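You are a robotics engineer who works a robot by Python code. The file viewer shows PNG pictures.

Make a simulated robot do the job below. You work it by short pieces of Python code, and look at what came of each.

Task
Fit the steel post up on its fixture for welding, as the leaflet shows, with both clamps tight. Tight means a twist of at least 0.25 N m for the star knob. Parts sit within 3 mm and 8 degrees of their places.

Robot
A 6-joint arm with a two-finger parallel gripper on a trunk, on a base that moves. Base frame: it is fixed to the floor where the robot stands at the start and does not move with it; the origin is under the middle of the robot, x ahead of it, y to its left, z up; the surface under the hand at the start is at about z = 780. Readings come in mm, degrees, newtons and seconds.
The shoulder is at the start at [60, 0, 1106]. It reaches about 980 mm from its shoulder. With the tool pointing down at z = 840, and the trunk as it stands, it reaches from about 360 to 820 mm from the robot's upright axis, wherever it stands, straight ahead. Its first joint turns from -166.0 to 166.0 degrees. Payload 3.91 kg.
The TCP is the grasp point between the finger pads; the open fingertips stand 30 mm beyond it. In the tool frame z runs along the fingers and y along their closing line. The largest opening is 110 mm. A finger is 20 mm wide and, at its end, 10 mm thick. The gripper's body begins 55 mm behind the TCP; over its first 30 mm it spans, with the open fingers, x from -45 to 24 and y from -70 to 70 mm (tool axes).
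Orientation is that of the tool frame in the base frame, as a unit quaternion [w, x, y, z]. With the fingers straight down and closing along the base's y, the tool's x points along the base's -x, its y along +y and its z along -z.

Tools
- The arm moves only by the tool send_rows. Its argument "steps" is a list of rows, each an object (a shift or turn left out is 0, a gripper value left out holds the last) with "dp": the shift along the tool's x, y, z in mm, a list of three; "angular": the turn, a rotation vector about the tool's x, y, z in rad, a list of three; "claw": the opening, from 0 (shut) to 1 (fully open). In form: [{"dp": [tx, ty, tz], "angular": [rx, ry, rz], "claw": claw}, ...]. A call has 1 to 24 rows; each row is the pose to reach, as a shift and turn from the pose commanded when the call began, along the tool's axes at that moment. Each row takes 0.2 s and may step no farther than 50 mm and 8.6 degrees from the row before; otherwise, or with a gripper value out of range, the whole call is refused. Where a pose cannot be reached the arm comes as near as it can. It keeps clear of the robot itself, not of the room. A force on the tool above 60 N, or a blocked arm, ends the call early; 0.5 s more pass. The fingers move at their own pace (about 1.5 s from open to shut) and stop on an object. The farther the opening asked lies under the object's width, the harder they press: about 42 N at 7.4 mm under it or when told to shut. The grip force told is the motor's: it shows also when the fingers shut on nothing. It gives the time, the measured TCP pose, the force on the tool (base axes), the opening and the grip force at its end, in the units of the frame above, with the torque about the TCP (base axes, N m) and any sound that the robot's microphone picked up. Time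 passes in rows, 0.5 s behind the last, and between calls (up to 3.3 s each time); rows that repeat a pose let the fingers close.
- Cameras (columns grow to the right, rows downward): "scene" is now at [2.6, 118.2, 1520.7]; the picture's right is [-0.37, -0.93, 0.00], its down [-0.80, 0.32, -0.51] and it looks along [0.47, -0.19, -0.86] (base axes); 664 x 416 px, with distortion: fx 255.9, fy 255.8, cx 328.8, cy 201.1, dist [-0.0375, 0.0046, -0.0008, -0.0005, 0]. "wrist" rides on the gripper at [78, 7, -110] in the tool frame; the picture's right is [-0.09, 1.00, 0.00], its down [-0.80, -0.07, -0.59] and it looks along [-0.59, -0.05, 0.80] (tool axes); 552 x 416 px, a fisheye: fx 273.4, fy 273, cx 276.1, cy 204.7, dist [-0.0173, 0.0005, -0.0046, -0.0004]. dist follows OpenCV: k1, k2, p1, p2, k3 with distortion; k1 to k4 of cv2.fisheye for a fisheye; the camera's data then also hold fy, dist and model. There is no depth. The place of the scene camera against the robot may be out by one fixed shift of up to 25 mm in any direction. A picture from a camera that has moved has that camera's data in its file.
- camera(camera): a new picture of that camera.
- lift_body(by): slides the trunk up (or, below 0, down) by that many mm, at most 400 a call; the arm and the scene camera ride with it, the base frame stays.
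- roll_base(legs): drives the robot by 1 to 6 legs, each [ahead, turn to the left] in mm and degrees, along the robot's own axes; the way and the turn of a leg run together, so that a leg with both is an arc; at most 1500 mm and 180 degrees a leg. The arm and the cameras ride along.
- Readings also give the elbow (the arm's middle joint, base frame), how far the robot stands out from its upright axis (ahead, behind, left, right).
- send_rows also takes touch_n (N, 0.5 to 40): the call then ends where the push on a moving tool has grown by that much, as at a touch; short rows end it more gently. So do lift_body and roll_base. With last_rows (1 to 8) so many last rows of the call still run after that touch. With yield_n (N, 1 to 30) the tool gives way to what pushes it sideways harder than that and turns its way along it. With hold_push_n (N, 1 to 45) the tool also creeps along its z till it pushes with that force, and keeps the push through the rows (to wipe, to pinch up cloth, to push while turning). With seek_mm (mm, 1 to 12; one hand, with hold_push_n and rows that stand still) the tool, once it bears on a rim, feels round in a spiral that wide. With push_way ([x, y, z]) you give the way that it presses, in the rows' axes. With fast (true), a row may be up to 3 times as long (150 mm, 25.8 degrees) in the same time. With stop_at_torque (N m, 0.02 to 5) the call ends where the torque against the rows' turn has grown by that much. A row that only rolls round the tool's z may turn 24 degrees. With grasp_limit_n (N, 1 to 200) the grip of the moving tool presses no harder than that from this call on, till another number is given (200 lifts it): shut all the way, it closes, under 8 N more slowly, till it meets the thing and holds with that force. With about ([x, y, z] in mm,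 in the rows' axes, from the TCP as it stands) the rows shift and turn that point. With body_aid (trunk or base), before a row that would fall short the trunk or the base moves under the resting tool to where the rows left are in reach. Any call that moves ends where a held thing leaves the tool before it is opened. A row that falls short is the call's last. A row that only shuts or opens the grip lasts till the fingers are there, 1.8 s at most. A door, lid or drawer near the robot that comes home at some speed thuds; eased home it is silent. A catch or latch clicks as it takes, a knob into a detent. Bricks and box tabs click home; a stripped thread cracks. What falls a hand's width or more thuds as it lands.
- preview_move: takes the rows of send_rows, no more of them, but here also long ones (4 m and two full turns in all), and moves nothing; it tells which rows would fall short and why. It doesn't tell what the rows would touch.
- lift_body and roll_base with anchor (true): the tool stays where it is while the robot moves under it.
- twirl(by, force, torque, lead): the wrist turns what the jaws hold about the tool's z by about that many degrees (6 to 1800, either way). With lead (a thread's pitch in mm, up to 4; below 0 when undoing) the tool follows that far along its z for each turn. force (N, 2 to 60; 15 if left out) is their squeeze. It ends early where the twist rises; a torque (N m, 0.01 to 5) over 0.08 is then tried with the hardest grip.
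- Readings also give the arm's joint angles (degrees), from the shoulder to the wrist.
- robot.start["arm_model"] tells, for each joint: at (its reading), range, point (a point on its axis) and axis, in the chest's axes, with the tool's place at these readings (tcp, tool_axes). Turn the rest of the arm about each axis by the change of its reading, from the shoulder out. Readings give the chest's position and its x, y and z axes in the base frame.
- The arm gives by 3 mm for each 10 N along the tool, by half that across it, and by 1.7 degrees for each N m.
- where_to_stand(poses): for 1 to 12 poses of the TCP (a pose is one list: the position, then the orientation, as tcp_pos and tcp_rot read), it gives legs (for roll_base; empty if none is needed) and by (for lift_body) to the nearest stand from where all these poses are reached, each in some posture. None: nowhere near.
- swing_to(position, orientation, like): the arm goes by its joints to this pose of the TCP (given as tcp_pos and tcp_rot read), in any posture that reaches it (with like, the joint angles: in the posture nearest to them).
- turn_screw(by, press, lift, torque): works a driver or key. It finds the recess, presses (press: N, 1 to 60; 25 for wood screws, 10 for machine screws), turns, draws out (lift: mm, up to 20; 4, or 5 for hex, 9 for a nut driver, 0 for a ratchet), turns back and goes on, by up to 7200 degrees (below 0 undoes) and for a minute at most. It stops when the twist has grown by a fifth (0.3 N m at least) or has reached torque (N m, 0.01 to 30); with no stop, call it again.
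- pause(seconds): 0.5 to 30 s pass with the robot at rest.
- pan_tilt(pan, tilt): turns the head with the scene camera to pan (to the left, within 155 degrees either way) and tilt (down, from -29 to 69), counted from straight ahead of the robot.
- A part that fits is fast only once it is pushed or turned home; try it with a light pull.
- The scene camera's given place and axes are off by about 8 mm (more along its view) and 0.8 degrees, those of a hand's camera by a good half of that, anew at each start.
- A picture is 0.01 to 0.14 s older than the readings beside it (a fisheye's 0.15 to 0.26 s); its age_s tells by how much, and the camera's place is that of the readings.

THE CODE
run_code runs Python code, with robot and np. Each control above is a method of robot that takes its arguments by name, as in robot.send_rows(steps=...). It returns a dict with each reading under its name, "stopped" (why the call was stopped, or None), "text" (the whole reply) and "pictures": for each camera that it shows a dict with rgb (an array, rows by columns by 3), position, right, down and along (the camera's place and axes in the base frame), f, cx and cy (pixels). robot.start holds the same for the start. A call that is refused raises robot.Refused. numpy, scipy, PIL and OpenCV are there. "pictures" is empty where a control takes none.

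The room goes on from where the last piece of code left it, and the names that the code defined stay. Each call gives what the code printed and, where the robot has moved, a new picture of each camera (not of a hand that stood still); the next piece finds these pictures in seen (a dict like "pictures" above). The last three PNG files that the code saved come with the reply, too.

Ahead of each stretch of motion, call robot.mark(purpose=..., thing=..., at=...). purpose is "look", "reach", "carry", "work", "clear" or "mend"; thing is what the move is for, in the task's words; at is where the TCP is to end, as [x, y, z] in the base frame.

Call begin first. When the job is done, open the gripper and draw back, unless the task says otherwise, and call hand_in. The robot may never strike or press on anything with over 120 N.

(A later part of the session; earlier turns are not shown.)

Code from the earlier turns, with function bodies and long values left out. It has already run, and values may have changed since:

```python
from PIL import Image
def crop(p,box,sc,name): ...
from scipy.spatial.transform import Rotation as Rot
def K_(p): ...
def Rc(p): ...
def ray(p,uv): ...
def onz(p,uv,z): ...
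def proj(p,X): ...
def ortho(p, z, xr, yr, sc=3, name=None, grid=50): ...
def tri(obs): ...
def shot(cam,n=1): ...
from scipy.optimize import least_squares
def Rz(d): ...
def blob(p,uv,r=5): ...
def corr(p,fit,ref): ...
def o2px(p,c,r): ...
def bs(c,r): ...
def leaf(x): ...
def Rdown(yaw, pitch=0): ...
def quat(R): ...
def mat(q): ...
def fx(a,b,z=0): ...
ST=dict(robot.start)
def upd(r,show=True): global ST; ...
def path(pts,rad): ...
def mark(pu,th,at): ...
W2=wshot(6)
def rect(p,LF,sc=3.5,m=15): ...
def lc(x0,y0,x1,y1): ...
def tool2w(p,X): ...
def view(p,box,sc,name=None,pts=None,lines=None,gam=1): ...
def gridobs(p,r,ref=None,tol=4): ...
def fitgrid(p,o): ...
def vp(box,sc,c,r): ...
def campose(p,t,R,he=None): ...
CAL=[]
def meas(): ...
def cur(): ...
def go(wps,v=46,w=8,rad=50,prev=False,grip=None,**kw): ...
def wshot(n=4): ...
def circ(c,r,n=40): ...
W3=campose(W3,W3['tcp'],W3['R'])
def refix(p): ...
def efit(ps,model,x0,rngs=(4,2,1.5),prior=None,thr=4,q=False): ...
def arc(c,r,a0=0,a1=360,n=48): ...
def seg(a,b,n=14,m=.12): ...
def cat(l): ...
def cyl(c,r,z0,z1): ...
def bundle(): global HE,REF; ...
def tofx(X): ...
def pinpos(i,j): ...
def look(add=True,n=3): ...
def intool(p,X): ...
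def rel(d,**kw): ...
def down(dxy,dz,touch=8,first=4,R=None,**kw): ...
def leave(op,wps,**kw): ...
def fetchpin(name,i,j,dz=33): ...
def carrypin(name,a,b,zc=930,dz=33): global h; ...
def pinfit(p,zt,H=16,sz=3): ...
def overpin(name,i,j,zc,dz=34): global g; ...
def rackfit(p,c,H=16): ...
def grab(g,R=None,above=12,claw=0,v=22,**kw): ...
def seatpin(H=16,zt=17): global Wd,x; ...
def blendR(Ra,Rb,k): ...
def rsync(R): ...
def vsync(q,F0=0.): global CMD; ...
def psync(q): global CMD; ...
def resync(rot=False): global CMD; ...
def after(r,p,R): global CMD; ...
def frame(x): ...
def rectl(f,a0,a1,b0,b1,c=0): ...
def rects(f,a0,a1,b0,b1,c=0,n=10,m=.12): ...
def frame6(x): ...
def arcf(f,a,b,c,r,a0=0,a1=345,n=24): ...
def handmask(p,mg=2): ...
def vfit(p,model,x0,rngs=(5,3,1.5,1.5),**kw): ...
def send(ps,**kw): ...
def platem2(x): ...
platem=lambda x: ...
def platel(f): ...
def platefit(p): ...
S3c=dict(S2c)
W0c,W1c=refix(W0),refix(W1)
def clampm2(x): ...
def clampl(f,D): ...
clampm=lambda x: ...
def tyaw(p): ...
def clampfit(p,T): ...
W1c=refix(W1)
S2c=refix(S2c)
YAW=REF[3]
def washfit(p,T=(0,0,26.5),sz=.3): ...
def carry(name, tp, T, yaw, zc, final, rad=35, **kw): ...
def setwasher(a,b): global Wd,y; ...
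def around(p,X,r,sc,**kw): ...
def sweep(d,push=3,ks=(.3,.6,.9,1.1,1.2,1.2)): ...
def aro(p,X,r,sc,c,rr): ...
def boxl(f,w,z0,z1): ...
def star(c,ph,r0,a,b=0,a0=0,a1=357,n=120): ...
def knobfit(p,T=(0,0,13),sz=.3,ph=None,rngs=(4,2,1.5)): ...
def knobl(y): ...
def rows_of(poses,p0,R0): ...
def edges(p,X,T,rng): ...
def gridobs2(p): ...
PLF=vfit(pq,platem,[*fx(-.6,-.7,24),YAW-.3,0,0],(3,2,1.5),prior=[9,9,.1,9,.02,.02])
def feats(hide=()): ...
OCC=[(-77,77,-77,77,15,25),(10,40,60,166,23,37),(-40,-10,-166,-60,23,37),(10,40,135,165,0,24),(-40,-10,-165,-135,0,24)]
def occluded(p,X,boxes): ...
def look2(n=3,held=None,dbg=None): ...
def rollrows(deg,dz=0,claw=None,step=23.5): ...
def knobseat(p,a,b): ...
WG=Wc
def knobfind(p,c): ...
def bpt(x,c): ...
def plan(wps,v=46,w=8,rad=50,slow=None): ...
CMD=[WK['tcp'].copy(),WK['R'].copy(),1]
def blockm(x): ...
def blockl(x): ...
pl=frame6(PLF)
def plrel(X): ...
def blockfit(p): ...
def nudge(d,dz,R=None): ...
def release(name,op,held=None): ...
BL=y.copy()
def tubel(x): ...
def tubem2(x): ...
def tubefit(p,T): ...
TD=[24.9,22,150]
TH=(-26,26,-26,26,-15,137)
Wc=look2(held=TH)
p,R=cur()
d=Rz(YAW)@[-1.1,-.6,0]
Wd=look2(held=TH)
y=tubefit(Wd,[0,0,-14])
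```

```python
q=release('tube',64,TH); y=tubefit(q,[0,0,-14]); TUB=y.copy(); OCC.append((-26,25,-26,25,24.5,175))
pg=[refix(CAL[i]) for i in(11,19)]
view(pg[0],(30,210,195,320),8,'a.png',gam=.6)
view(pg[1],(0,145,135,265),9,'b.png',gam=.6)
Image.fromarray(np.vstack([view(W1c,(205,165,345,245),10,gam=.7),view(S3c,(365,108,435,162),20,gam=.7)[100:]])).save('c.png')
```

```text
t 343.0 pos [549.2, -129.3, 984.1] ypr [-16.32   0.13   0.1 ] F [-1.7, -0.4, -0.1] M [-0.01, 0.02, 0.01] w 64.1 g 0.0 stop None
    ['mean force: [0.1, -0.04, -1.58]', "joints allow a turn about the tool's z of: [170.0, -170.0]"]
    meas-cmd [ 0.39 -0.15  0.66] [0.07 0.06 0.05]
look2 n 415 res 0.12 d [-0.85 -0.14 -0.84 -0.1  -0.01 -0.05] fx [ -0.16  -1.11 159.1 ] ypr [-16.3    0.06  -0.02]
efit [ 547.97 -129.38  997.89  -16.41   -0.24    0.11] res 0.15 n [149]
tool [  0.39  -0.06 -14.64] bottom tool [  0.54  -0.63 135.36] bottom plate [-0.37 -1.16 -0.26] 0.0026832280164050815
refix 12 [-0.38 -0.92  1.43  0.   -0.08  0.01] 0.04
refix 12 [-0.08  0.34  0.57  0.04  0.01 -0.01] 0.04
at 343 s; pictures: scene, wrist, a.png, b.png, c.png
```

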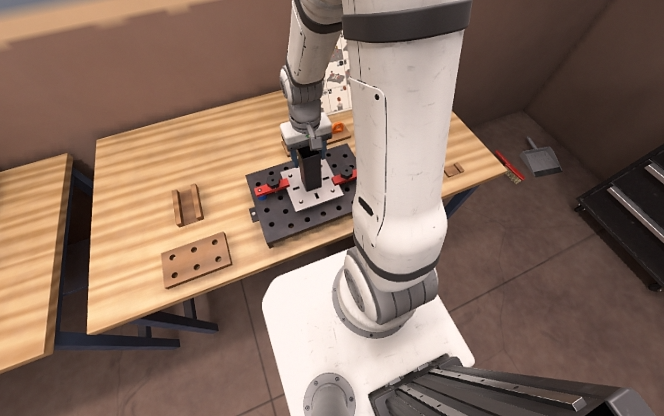

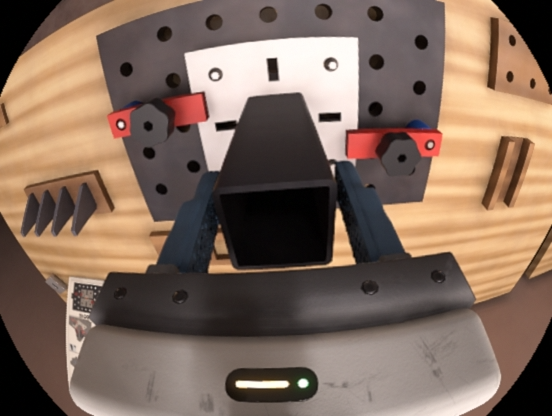

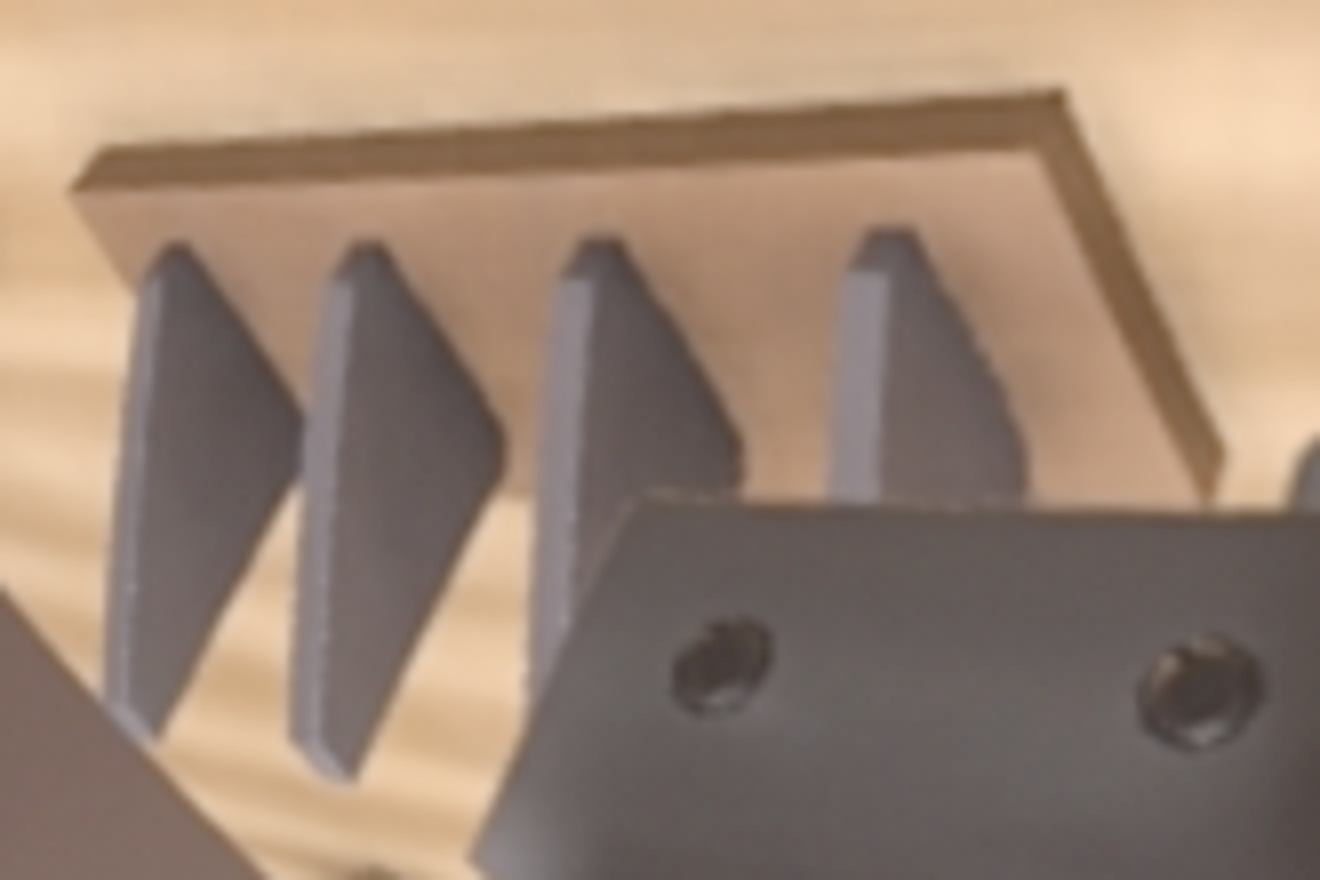

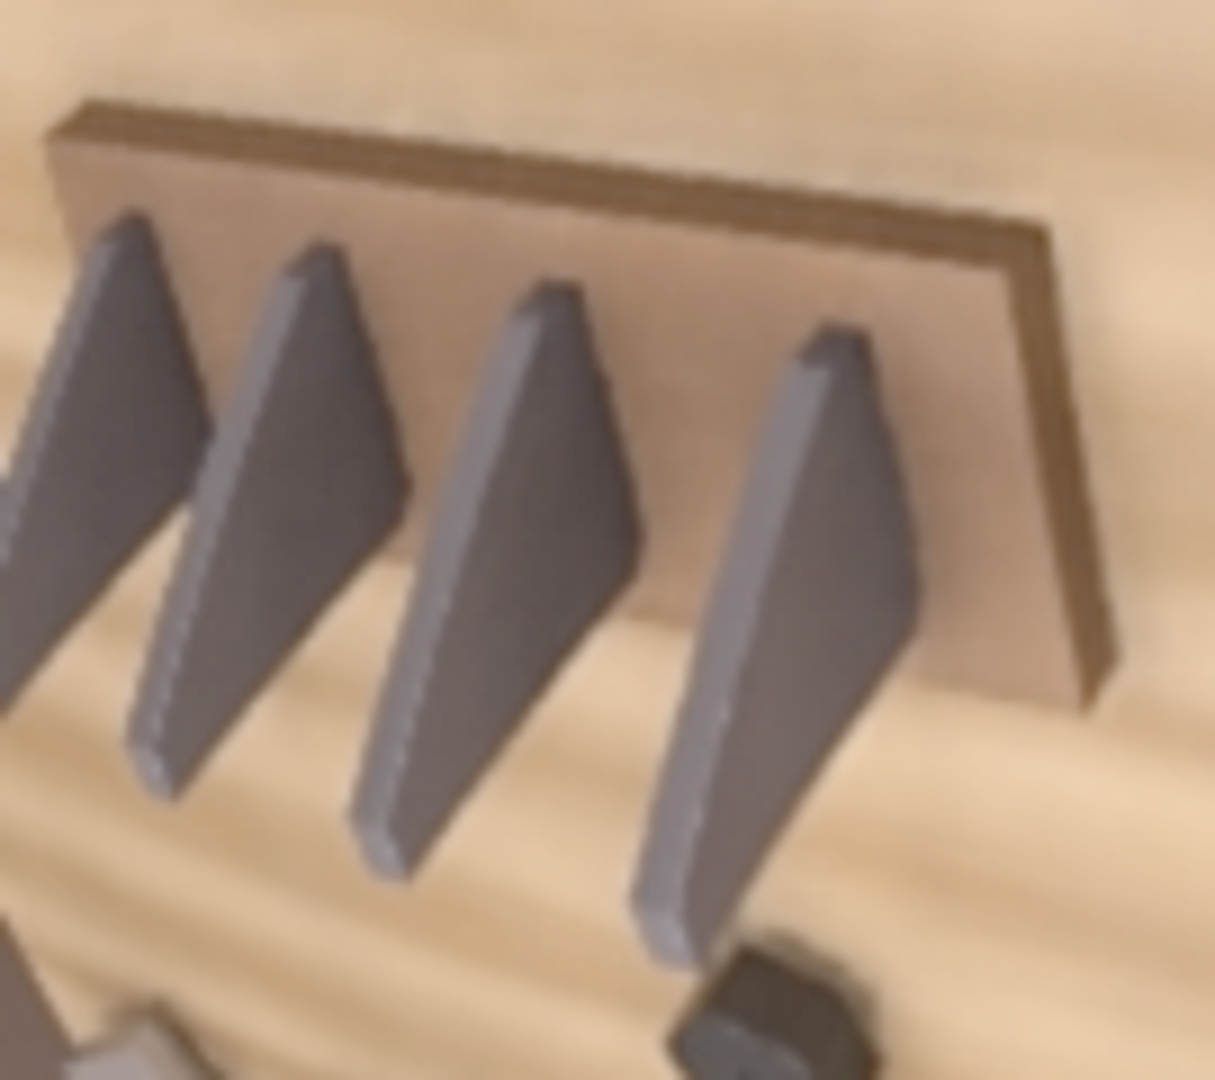

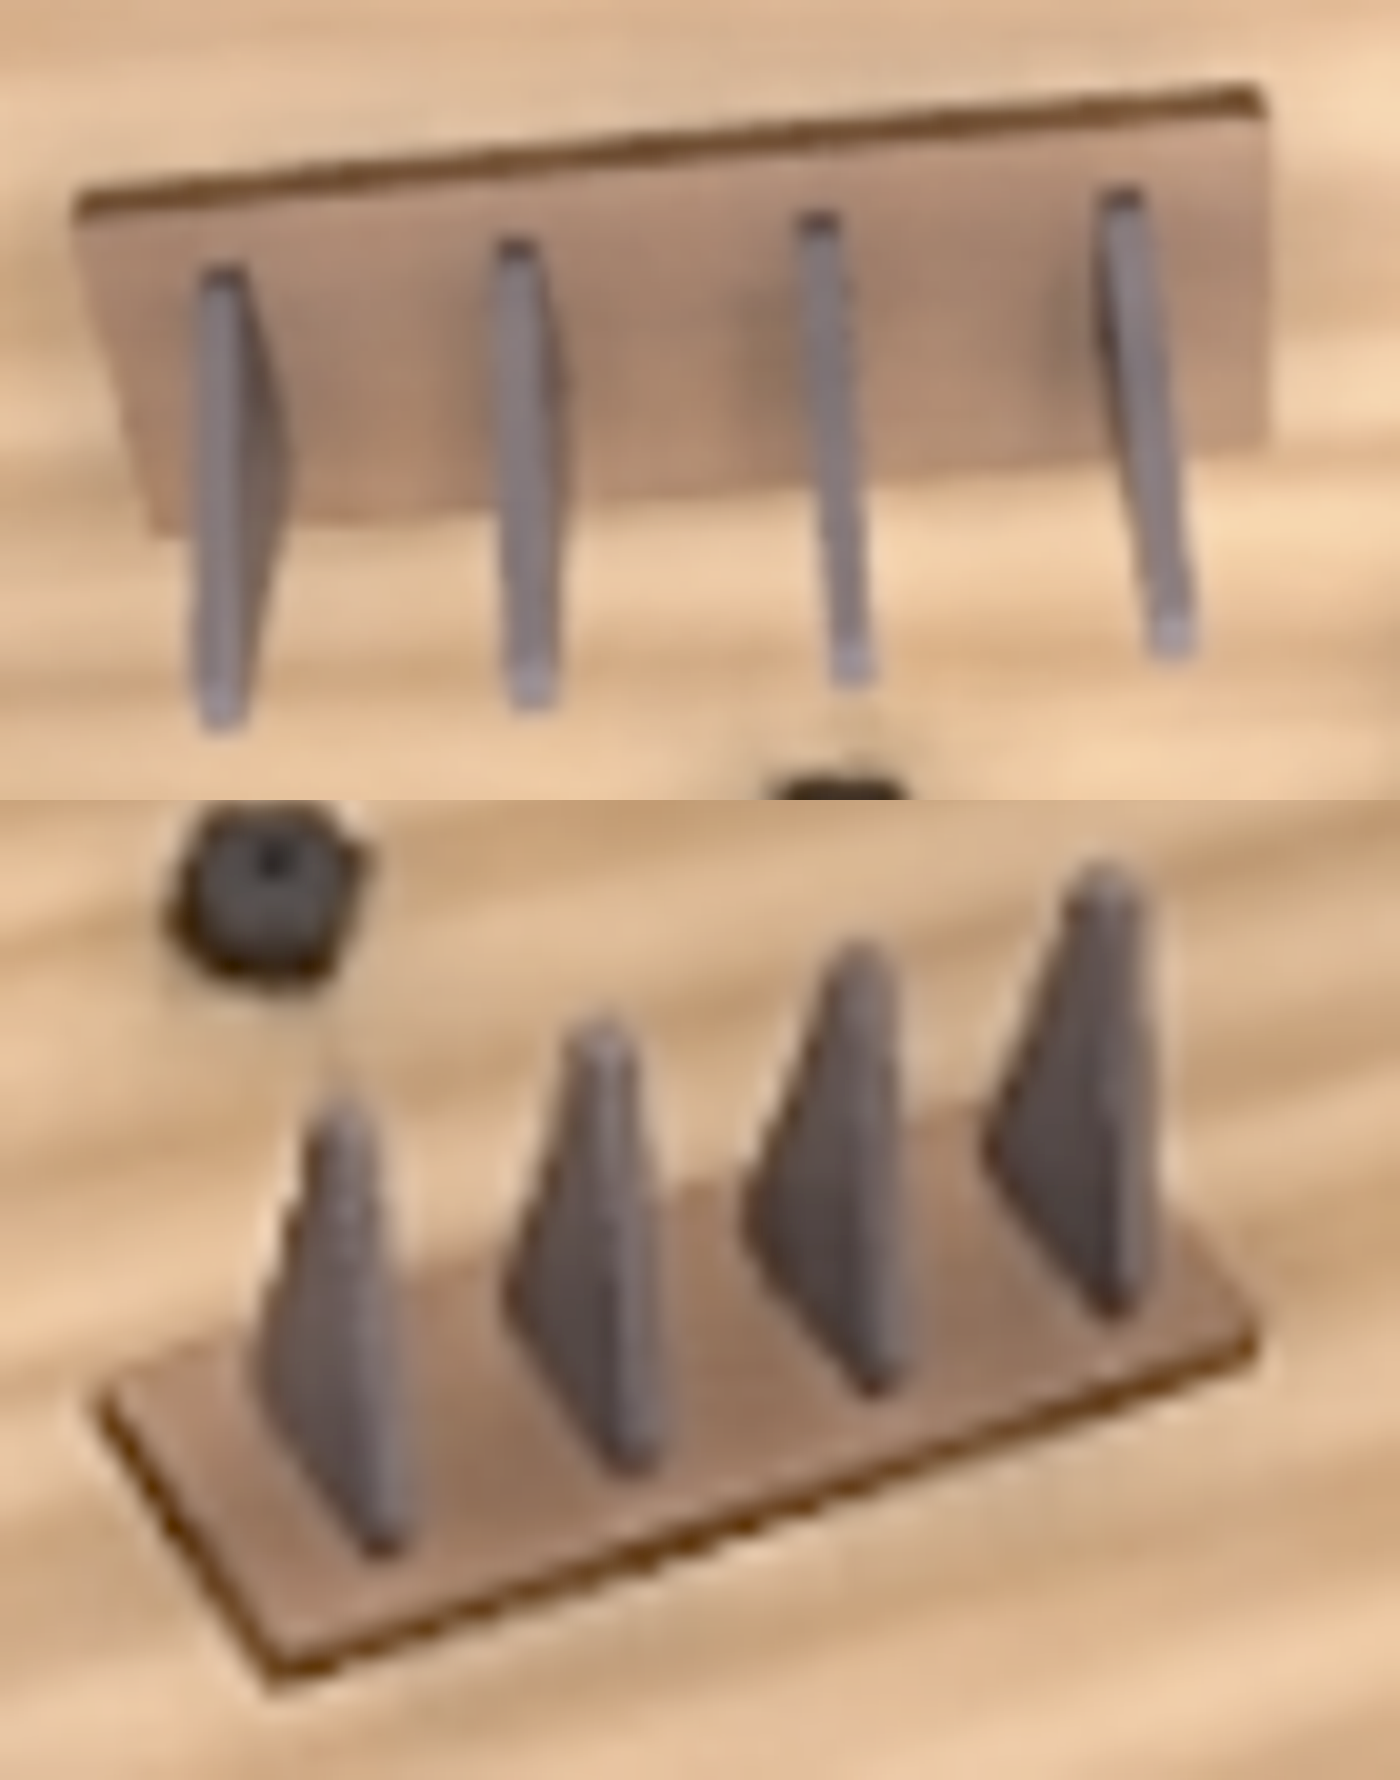

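```python
def gp(x,i,n,s):
    L,h0,tw,H,t,pitch=x[4:10]; a,c={'toe0':(-L,0),'toe1':(-L,h0),'top0':(-tw,H),'top1':(0,H),'heel':(0,x[10])}[n]
    return frame(x)(a,s*t/2-i*pitch,c)
ob=[(pg[1],(0,145),9,[(0,'toe0',1,(867,325)),(0,'toe0',-1,(822,319)),(0,'toe1',1,(832,368)),(0,'toe1',-1,(790,362)),(0,'top0',-1,(630,900)),(0,'top0',1,(680,912)),(0,'top1',1,(700,972)),(0,'top1',-1,(648,960)),(0,'heel',1,(920,625)),
(1,'toe0',1,(582,283)),(1,'toe0',-1,(545,277)),(1,'top0',-1,(347,820)),(1,'top1',1,(408,884)),(1,'heel',1,(643,565)),(2,'toe0',1,(340,243)),(2,'top0',-1,(124,742)),(2,'top1',1,(176,803)),(2,'heel',1,(411,505)),(3,'toe0',1,(148,211))]),
(pg[0],(30,210),8,[(0,'toe0',1,(915,226)),(0,'toe0',-1,(870,226)),(0,'toe1',1,(888,272)),(0,'toe1',-1,(845,270)),(1,'toe0',1,(620,233)),(2,'toe0',1,(381,239)),(3,'toe0',1,(190,241)),(2,'top0',-1,(289,738)),(2,'top1',1,(355,785)),(3,'top1',1,(157,745)),(2,'heel',1,(506,468))]),
(W1c,(205,165),10,[(0,'toe0',0,(1122,186)),(1,'toe0',0,(818,210)),(2,'toe0',0,(517,237)),(3,'toe0',0,(224,264)),(0,'top1',0,(1172,661)),(1,'top1',0,(853,688)),(2,'top1',0,(535,713)),(3,'top1',0,(221,733))])]
s_=least_squares(lambda x:np.concatenate([proj(p,gp(x,i,n,s))[0]-vp(b,sc,*u) for p,b,sc,l in ob for i,n,s,u in l]),[580,-450,790,-16,47,8,10,80,8,50,3]); print(s_.x,np.abs(s_.fun).max(),np.abs(s_.fun).mean()); GU=s_.x
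```

```text
[ 572.85 -449.91  791.73  -16.11   46.97    9.26    9.58   69.64    7.32   52.27    2.88] 1.124972458969637 0.2129167243735994
at 343 s; pictures: none, as the robot has not moved
```

```python
W2c=campose(W2,W2['tcp'],W2['R']); WGc=campose(WG,WG['tcp'],WG['R'])
C_,e_=tri([(W2c,(63.5,74.5)),(WGc,(34.5,230.5)),(S3c,(416.3,84.3))]); print(C_,e_)
Image.fromarray(np.hstack([around(W2c,C_,30,12,gam=.7),around(WGc,C_-[0,0,4],30,12,gam=.7)])).save('a.png')
Image.fromarray(np.hstack([ortho(p,C_[2],(C_[0]-60,C_[0]+60),(C_[1]-60,C_[1]+60),6,None,20)[:720,:720] for p in(W2c,WGc)])).save('b.png')
ortho(S3c,779.3,(450,900),(-950,-500),2.2,'c.png',50);
```

```text
[ 708.06 -818.53  793.41] [array([ 0.5, -0.7]), array([-0.1, -0.1]), array([ 0.2, -0.3])]
at 343 s; pictures: a.png, b.png, c.png
```

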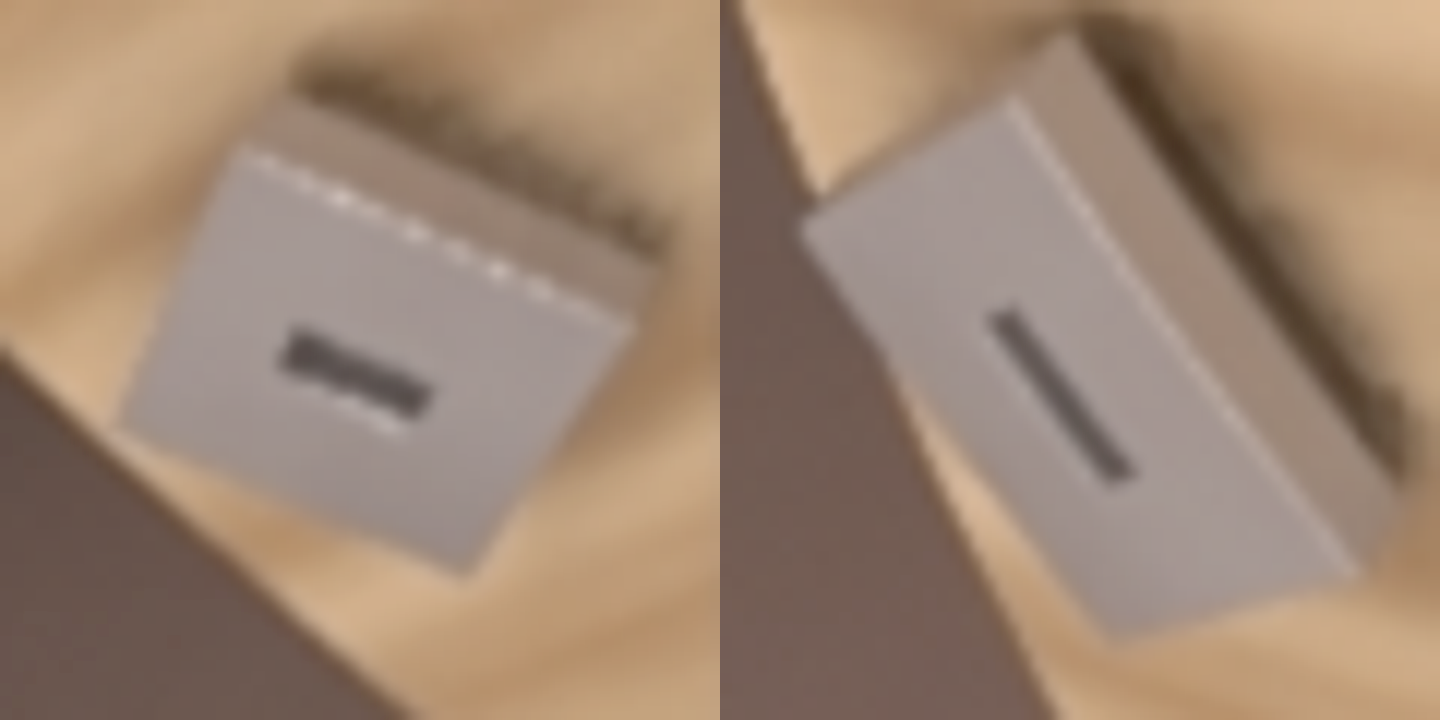

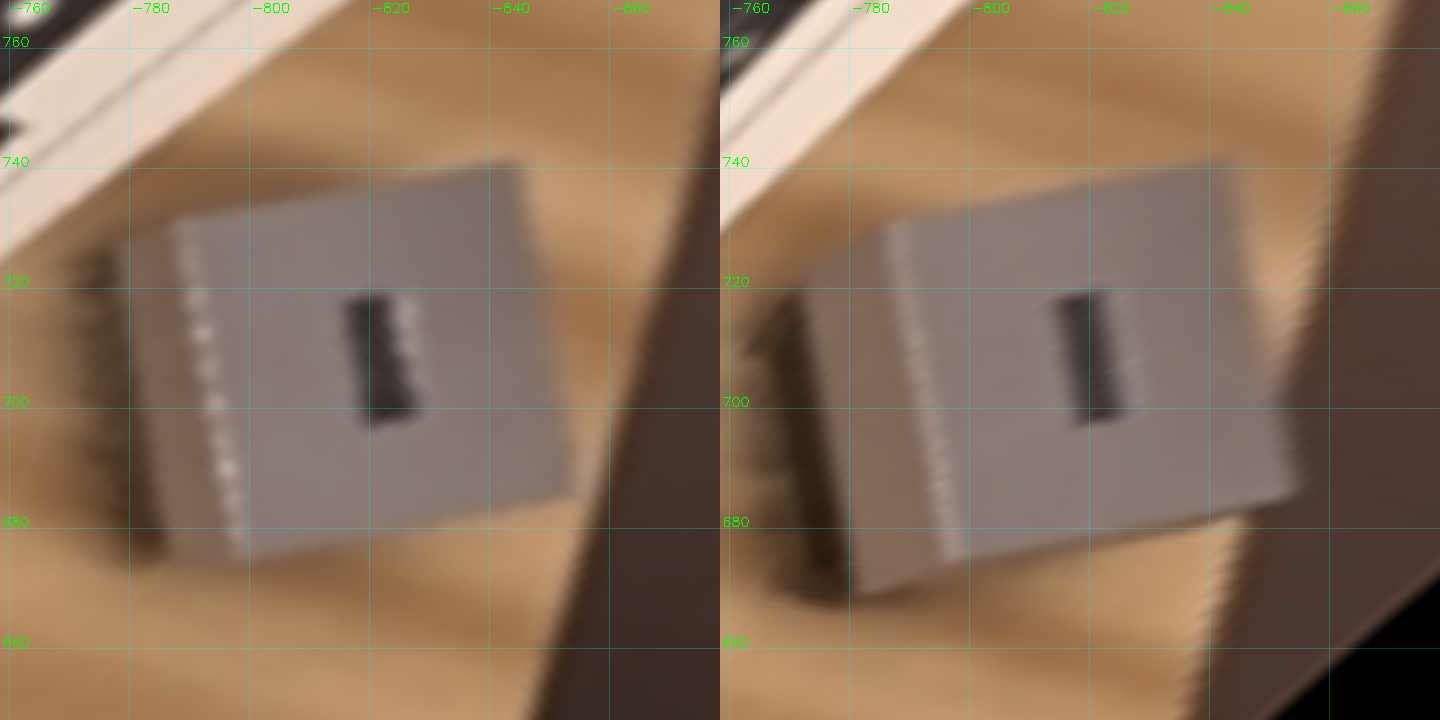

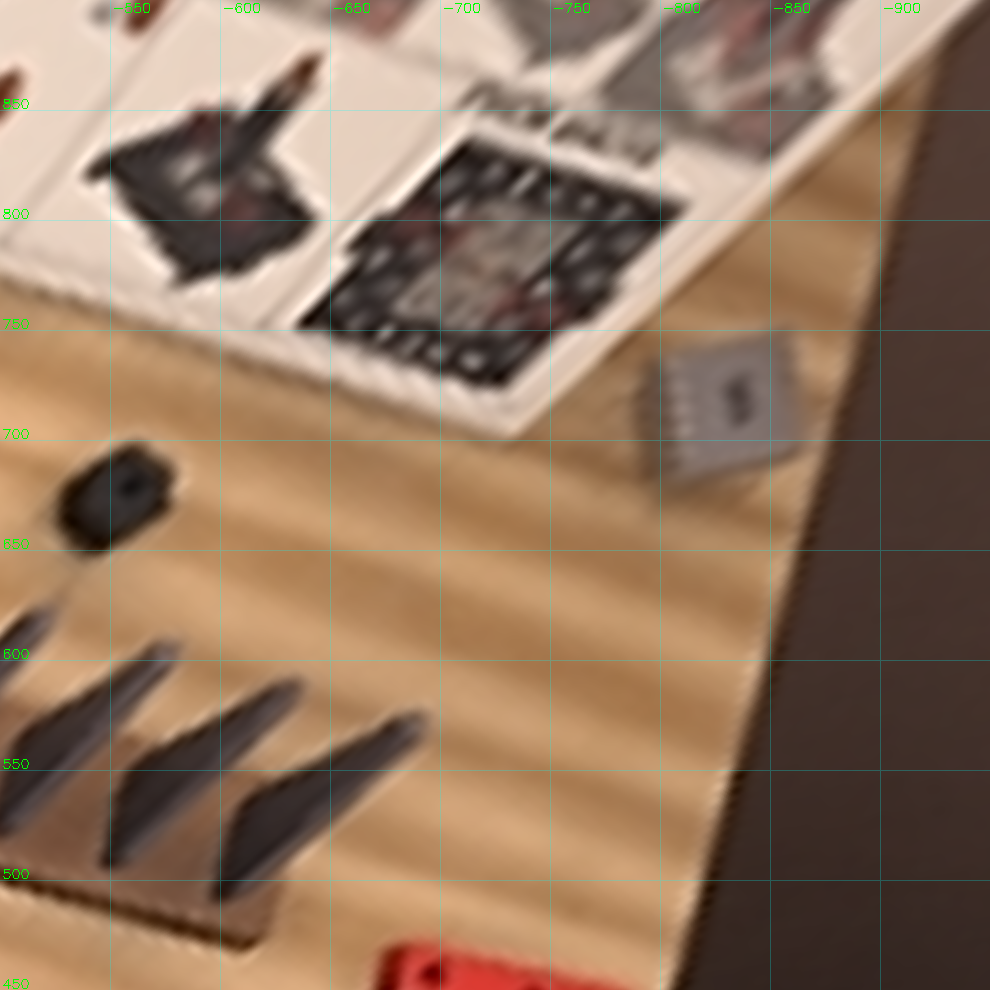

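```python
AM=robot.start['arm_model']; JI=[0,1,3,4,5,6]
def fk(q):
    R=np.eye(3);t=np.zeros(3);ax=[];pt_=[]
    for k,i in enumerate(JI):
        a=np.array(AM['axis'][i]);a=a/np.linalg.norm(a);p=np.array(AM['point'][i]); ax.append(R@a);pt_.append(R@p+t)
        Q=Rot.from_rotvec(a*np.radians(q[k]-AM['at'][i])).as_matrix(); t=t+R@(p-Q@p); R=R@Q
    P_=R@AM['tcp']+t; J=np.array([np.r_[np.cross(a,P_-p),a*200] for a,p in zip(ax,pt_)]).T
    return P_,R@np.array(AM['tool_axes']).T,J
def ikpath(ps,q=None,base=None,p0=None,show=True):
    base=base or ST['robot x, y, heading']; Rb=Rz(base[2]); tb=np.array([base[0],base[1],ST['chest position'][2]])
    q=np.array([ST['joint angles'][i] for i in JI]) if q is None else q.copy(); out=[q.copy()]; err=0
    for p,R,c in ps:
        pt_,Rt=Rb.T@(p-tb),Rb.T@R
        for it in range(80):
            P_,Rr,J=fk(q); e=np.r_[pt_-P_,Rot.from_matrix(Rt@Rr.T).as_rotvec()*200]; n=np.linalg.norm(e)
            if n<.05: break
            e*=min(1,4/n); q+=np.degrees(np.linalg.solve(J.T@J+np.eye(6)*4,J.T@e))
        err=max(err,n); out.append(q.copy())
    out=np.array(out)
    if show: print('n',len(ps),'end',out[-1].round(),'min',out.min(0).round(),'max',out.max(0).round(),'step',np.abs(np.diff(out,axis=0)).max(0).round(),'err',round(err,1))
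    return out
TH_=30
def gtcp(f): return f(-30.5,0,46)   # f: gusset frame, origin at the foot of its tall edge
def rackf(i): return frame([*frame(GU)(0,-i*GU[9]),GU[3]])
def placef(k): # k: quarter turns; 0 near, 1 right, 2 far, -1 left
    yw=PLF[3]+90*k; return frame([*(PLF[:3]+Rz(yw)@[-25.6,0,0]),yw]),yw
CAP=np.array([708,-819,794.,10])
poses=[(gtcp(placef(0)[0]),Rdown(PLF[3],30)),(gtcp(placef(0)[0])+[0,0,40],Rdown(PLF[3],30)),(CAP[:3]+[-10,-2,18],Rdown(10,25)),(CAP[:3]+[-10,-2,100],Rdown(10,25)),(pl(0,0,180),Rdown(74,25)),([712,-372,830],Rdown(-106))]
print(robot.where_to_stand(poses=[list(map(float,p))+quat(R) for p,R in poses])['text'])
Sn=S2c
for z in(840,880): print(z,((onz(Sn,[(272,280),(262,305),(340,253),(436,290),(474,362),(370,301)],z)-[136.9,-9.4,0])@Rz(-16.7))[:,:2].round())
print(tri([(W0c,(310,5)),(W1c,(310,5))]) if 0 else '')
view(refix(CAL[18]),(380,0,552,330),3.5,'a.png',gam=.6);view(campose(W3,W3['tcp'],W3['R']),(0,0,552,140),2.8,'b.png',gam=.6);view(S3c,(300,140,664,416),3.5,'c.png',gam=.6);
```

```text
legs: [[0.0, -63.4], [335.4, 0.0], [0.0, 63.4]]
by: 0.0
840 [[ 194.  193.]
 [ 145.  232.]
 [ 195.    7.]
 [  17. -177.]
 [-149. -169.]
 [  57.  -13.]]
880 [[ 182.  189.]
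 [ 137.  225.]
 [ 183.   14.]
 [  16. -159.]
 [-139. -151.]
 [  54.   -5.]]

refix 11 [-0.16 -0.2   0.11  0.06  0.03  0.04] 0.04
at 343 s; pictures: scene, wrist, a.png, b.png, c.png
```

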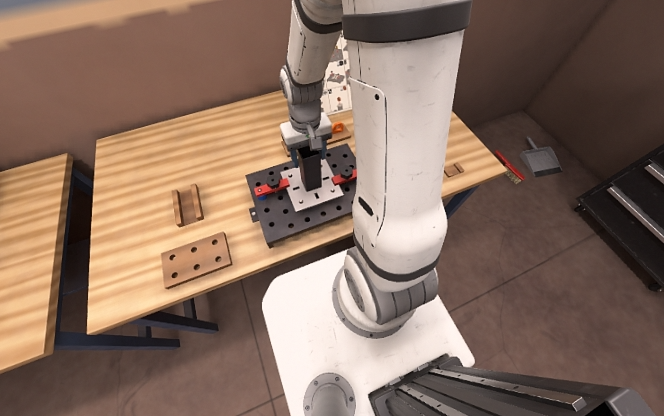

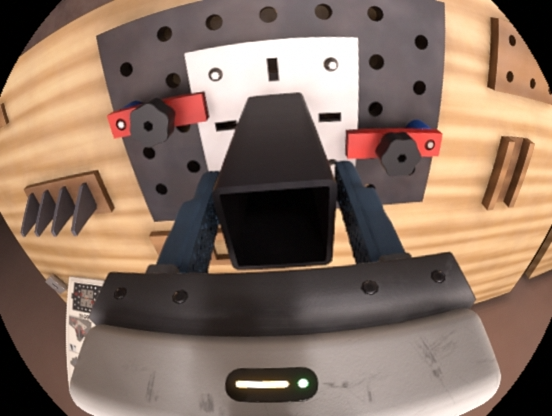

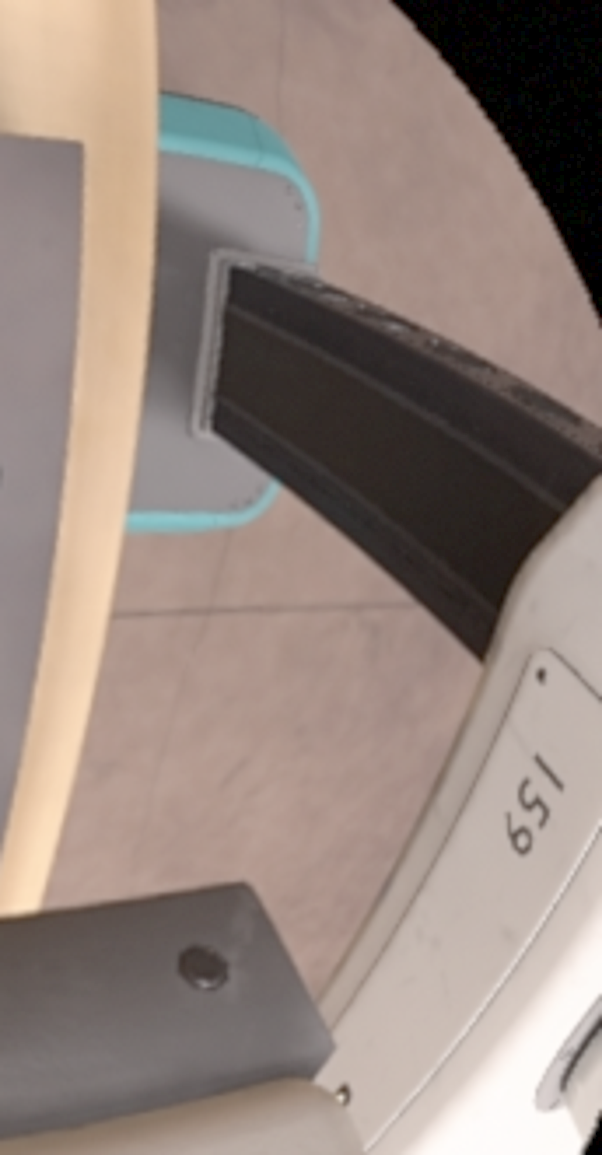

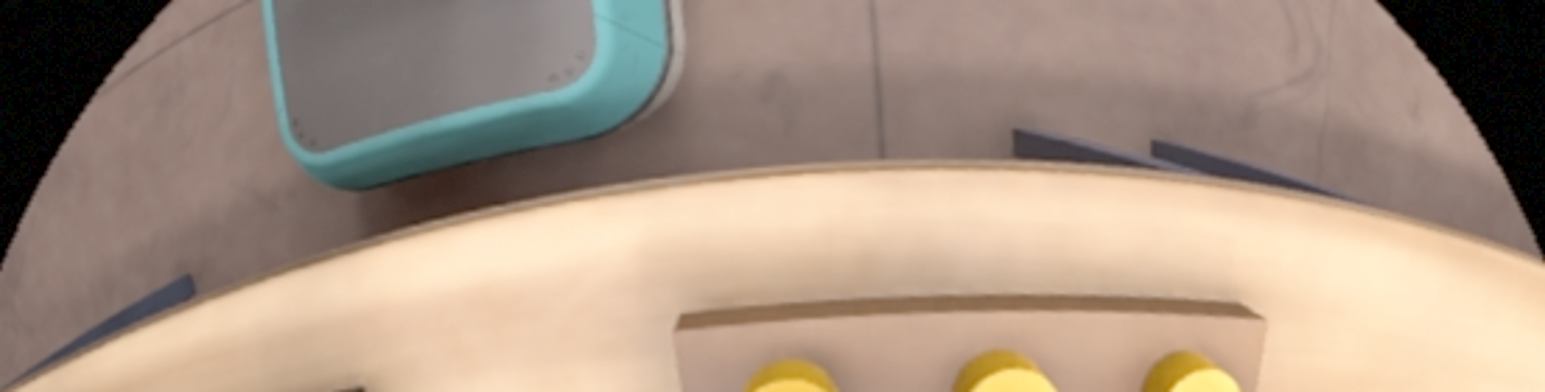

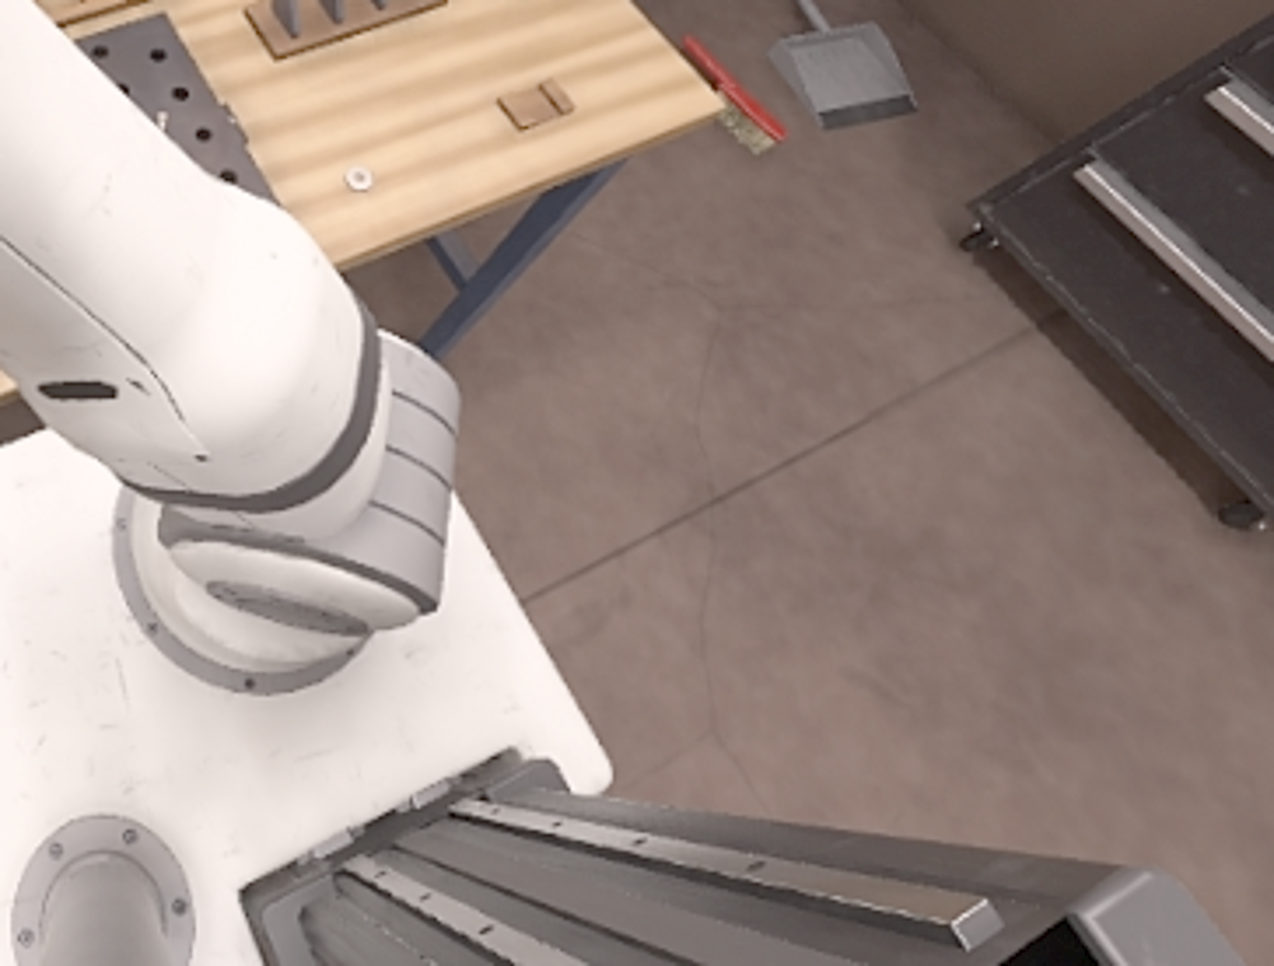

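```python
def sim(start,wps,q=None,base=None,**kw):
    global CMD
    old=CMD; 
    if start is not None: CMD=[np.array(start[0],float),start[1],1]
    try: ps=plan(wps,**kw)
    finally: CMD=old
    return ikpath(ps,q,base)[-1],ps[-1][:2]
RG=Rdown(GU[3],30)
def up(p,z): return np.array([p[0],p[1],z],float)
def hov(k,out=5,z=16):
    f,yw=placef(k); return f(-30.5-out,0,46+z),Rdown(yw,30)
p,R=cur(); g=gtcp(rackf(0))
w0=[(up(p,1050),None,64),(up(p+[0,-70,0],1050),None,64),(up(g,960),RG,24),(g+[0,0,55],None,24)]
q,s=sim(None,w0,rad=40)
q,s=sim(s,[(g,)],q)
for k,i in((1,0),(-1,1),(2,2)):
    g=gtcp(rackf(i)); t,Rt=hov(k); g2=gtcp(rackf(i+1)); print('k',k)
    if k==1: mid=[(up(g,975),RG),(up(fx(-10,-200),985),Rdown(30,30)),(up(hov(k,12)[0],975),Rt)]
    if k==-1: mid=[(up(g,1075),RG),(up(fx(0,-100),1085),Rdown(-70,30)),(up(hov(k,25)[0],1085),Rt)]
    if k==2: mid=[(up(g,990),RG),(up(fx(100,-220),1010),Rdown(45,30)),(up(fx(130,-100),1010),Rdown(110,30)),(up(hov(k,25)[0],990),Rt)]
    q,s=sim(s,mid+[(t,Rt)],q,rad=40,w=12)
    q,s=sim(s,mid[:0:-1]+[(up(g2,mid[0][0][2]),RG),(g2,RG)],q,rad=40,w=12)
pp=refix(CAL[18]); o=pp['position']
for u in[(400,900),(540,660)]:
    d=ray(pp,vp((380,0),3.5,*u))[0]
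    for xf in(163,195):
        nb=Rz(-16.7)[:,0]; t=(xf-(o-[136.9,-9.4,0])@nb)/(d@nb); print(xf,(o+d*t-[136.9,-9.4,0])@Rz(-16.7))
```

```text
n 15 end [  40.   39.  118.   91.   19. -127.] min [  -1.    8.  118.    0.   19. -127.] max [ 40.  39. 133.  91.  44.   0.] step [ 6.  5.  3. 25.  7. 28.] err 0.0
n 6 end [  40.   46.  117.  107.   20. -145.] min [  40.   39.  117.   91.   19. -145.] max [  40.   46.  118.  107.   20. -127.] step [0. 3. 0. 7. 0. 7.] err 0.0
k 1
n 17 end [  23.   32.  129.   44.   41. -153.] min [  23.   22.  117.   37.   19. -153.] max [  43.   46.  129.  107.   49. -106.] step [ 5.  6.  3. 14.  6. 15.] err 0.0
n 17 end [  45.   48.  110.   90.   21. -132.] min [  23.   22.  110.   37.   21. -153.] max [  45.   48.  129.   90.   49. -100.] step [ 5.  5.  5. 10.  5. 11.] err 0.0
k -1
n 23 end [-24.  32. 128. -43.  42. 153.] min [ -26.   -1.  109.  -47.   14. -132.] max [ 45.  48. 138.  90.  62. 153.] step [10.  6.  8. 34. 10. 48.] err 0.0
n 24 end [  49.   51.  102.   75.   23. -119.] min [ -26.   -1.  101.  -47.   14. -119.] max [ 49.  51. 138.  75.  62. 153.] step [10.  7.  8. 29.  9. 42.] err 0.0
k 2
n 25 end [  -1.   42.  104.    0.   63. -180.] min [  -1.   31.   92.   -0.   23. -180.] max [ 49.  51. 106.  75.  77. -93.] step [ 4.  5.  3.  9.  6. 10.] err 0.0
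n 25 end [  52.   54.   94.   63.   27. -109.] min [  -1.   32.   92.   -0.   27. -180.] max [ 52.  54. 105.  63.  77. -90.] step [4. 4. 3. 6. 6. 9.] err 0.0
refix 11 [-0.16 -0.2   0.11  0.06  0.03  0.04] 0.04
163 [163.    28.23 866.74]
195 [195.     0.08 887.82]
163 [163.   -72.9  876.13]
195 [195.   -87.34 895.93]
at 343 s; pictures: none, as the robot has not moved
```

```python
p,R=cur(); g=gtcp(rackf(0)); mark('reach','gusset 1',g)
go([(up(p,1050),None,64),(up(p+[0,-70,0],1050),None,64),(up(g,960),RG,26),(g+[0,0,55],None,26)],rad=35)
```

```text
t 346.2 pos [545.0, -441.1, 892.3] ypr [-15.74 -30.2    0.08] F [0.1, -0.2, 0.4] M [-0.03, 0.03, -0.02] w 25.6 g 0.1 stop None
    ["joints allow a turn about the tool's z of: [300.0, -40.0]"]
    meas-cmd [ 1.45  0.35 -0.43] [ 0.01 -0.21  0.4 ]
at 346 s; pictures: scene, wrist
```

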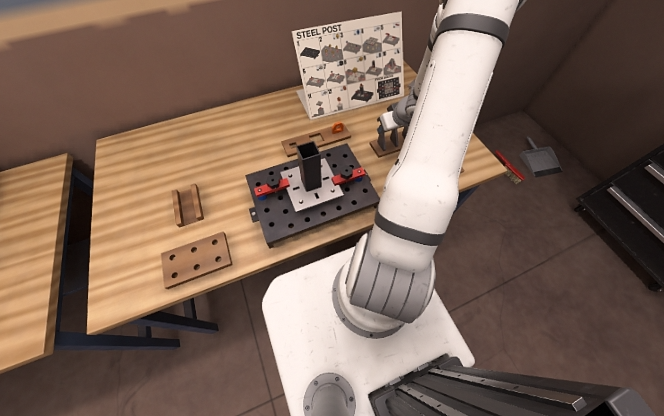

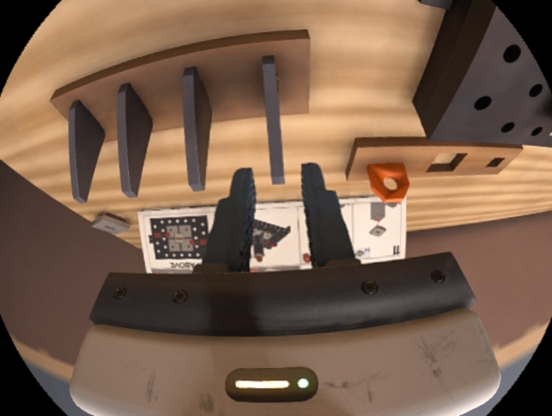

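```python
Wc=wshot(4); print(ST['joint angles'])
GD=[47,9.3,9.6,69.7,3.7]
def gussl(f,tab=False):
    L,h0,tw,H,t=GD; P_=[(0,0),(-L,0),(-L,h0),(-tw,H),(0,H),(0,0)]
    out=[np.vstack([np.linspace(f(a[0],s*t,a[1]),f(b[0],s*t,b[1]),8) for a,b in zip(P_,P_[1:])]) for s in(1,-1)]+[np.array([f(a,-t,c),f(a,t,c)]) for a,c in P_]
    return out
def rackl(x): f=frame(x); return [rectl(f,-62,15,-3*GU[9]-26,26)]
view(Wc,(20,20,420,280),3.8,'a.png',lines=sum([gussl(rackf(i)) for i in range(4)],[]),gam=.7);
q=look2()
```

```text
[40.1, 38.7, 0.0, 118.1, 91.3, 19.4, -128.3]
look2 n 103 res 0.12 d [-0.42 -0.65  0.2  -0.03 -0.09 -0.05] fx [  82.97 -302.19   68.35] ypr [-15.9  -30.29   0.05]
at 346 s; pictures: a.png
```

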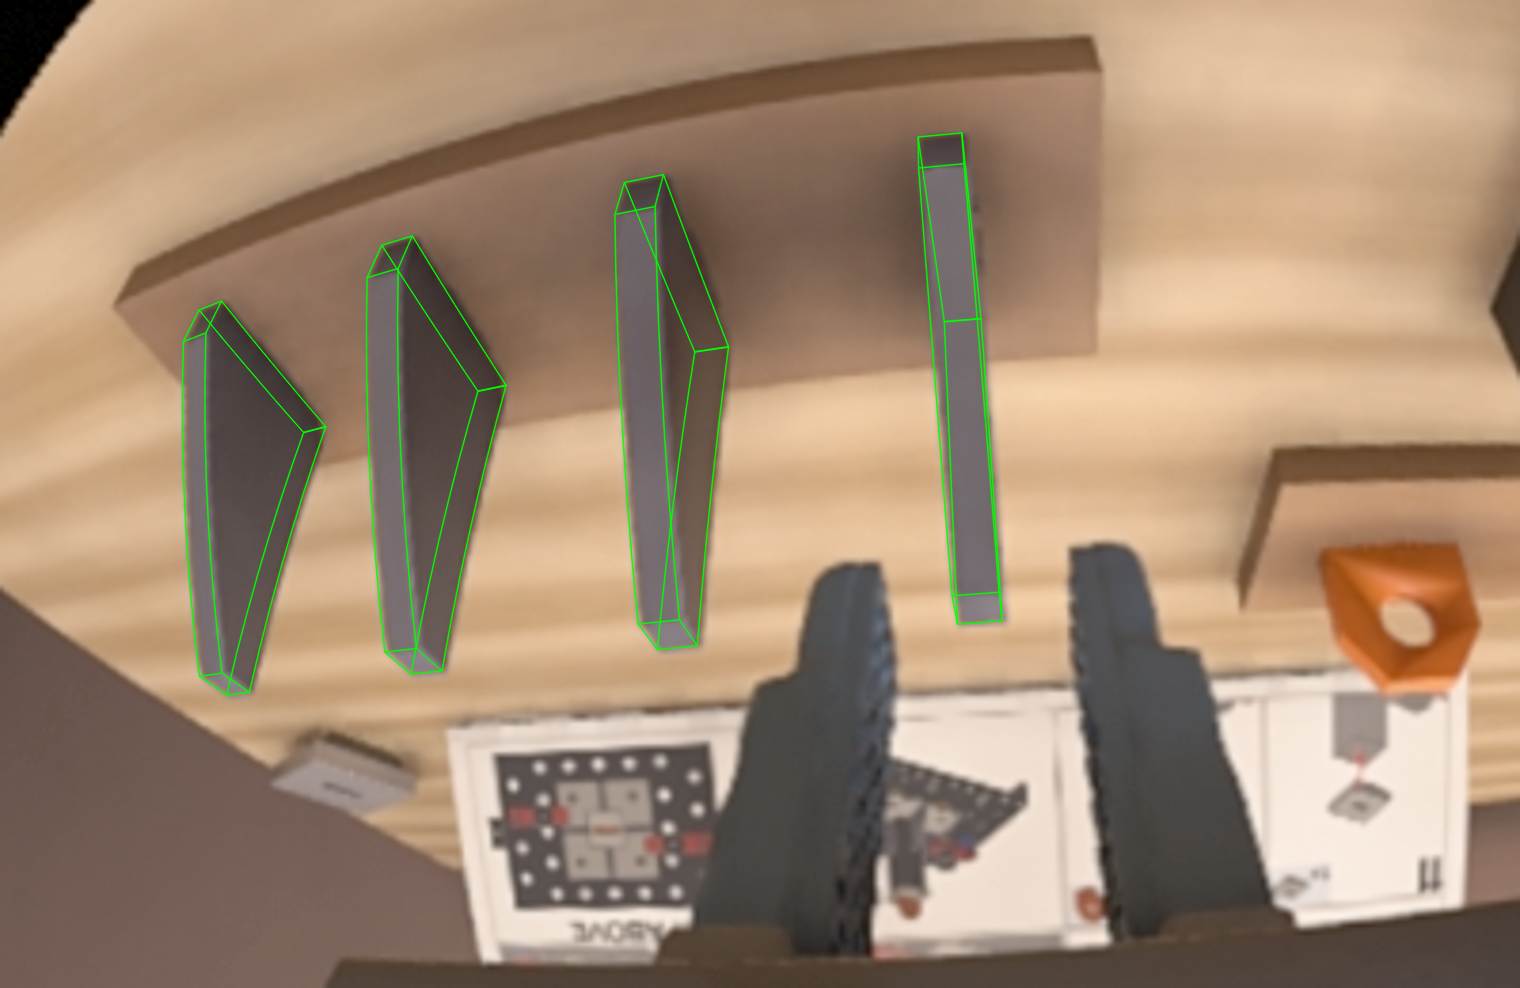

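```python
def gussm(f,D=None,side=0):
    L,h0,tw,H,t=GD if D is None else D
    l=[seg(f(-L,-t,0),f(-L,t,0),6,.2),seg(f(-L,-t,h0),f(-L,t,h0),6,.2),seg(f(-tw,-t,H),f(-tw,t,H),4,.2),seg(f(0,-t,H),f(0,t,H),6,.2)]+[seg(f(-L,s*t,h0),f(-tw,s*t,H),20,.04) for s in(1,-1)]+[seg(f(-L,s*t,0),f(-L,s*t,h0),4,.2) for s in(1,-1)]
    if side: l+=[seg(f(0,side*t,8),f(0,side*t,H),14),seg(f(-L,side*t,0),f(-6,side*t,0),10)]
    return cat(l)
WR=q
def allm(x): return cat([gussm(frame([*frame(x)(0,-i*x[9]),x[3]]),x[4:9],1 if i else 0) for i in range(4)])
x=vfit(WR,allm,[*GU[:4],*GD,GU[9]],(2,1.5,1.5),thr=2,prior=[.2,.5,.2,.5,1,1,1,1,1,.5])
GD=list(x[4:9]); GU[:4]=x[:4]; GU[9]=x[9]
def rackm(f,r): return cat([seg(f(r[0],r[2]),f(r[0],r[3]),40,.02),seg(f(r[0],r[3]),f(r[1],r[3]),16),seg(f(r[1],r[3]),f(r[1],8),8),seg(f(r[0],r[2],-r[4]),f(r[0],r[3],-r[4]),30,.02),seg(f(r[0],r[2]),f(r[0]+25,r[2]),6)])
U=onz(WR,[vp((20,20),3.8,*u) for u in[(1101,70),(1096,352),(114,303)]],GU[2]); U=(U-GU[:3])@Rz(GU[3]); print(U)
RK=vfit(WR,lambda r:rackm(frame(GU),r),[U[0,0],U[1,0],U[2,1],U[0,1],12],(3,1.5))
def rackpose(p,left):
    def m(x): return cat([rackm(frame(x),RK)]+[gussm(frame([*frame(x)(0,-i*GU[9]),x[3]]),None,1) for i in left])
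    x=vfit(p,m,GU[:4],(5,3,1.5),thr=2); print('rack shift',x-GU[:4]); return x
psync(WR); g=gtcp(rackf(0)); print(g-WR['tcp'])
go([(g+[0,0,25],),(g,)],v=25,rad=8)
Wd=wshot(3); x=rackpose(Wd,[1,2,3]); e=gtcp(frame(x))-Wd['tcp']; print(e)
view(Wd,(20,20,420,280),3.5,'a.png',lines=gussl(frame(x)),gam=.7);
```

```text
efit [ 572.81 -450.05  791.7   -16.05   46.84    9.68    9.52   70.22    3.97   52.27] res 0.13 n [349]
[[ -58.3    26.76    0.  ]
 [  13.06   26.69    0.  ]
 [ -58.69 -182.03    0.  ]]
efit [ -58.19   14.33 -183.75   27.02   12.54] res 0.11 n [99]
[ -1.08   0.13 -54.8 ]
t 347.6 pos [541.2, -442.3, 838.3] ypr [-15.87 -30.19   0.11] F [0.1, -0.3, 1.0] M [0.0, 0.02, -0.02] w 25.6 g 0.0 stop None
    ["joints allow a turn about the tool's z of: [320.0, -20.0]"]
    meas-cmd [-2.3  -0.68  0.6 ] [ 0.04 -0.16  0.19]
efit [ 572.46 -450.41  791.83  -16.02] res 0.14 n [332]
rack shift [-0.35 -0.36  0.13  0.02]
[ 1.95  0.31 -0.47]
at 348 s; pictures: scene, wrist, a.png
```

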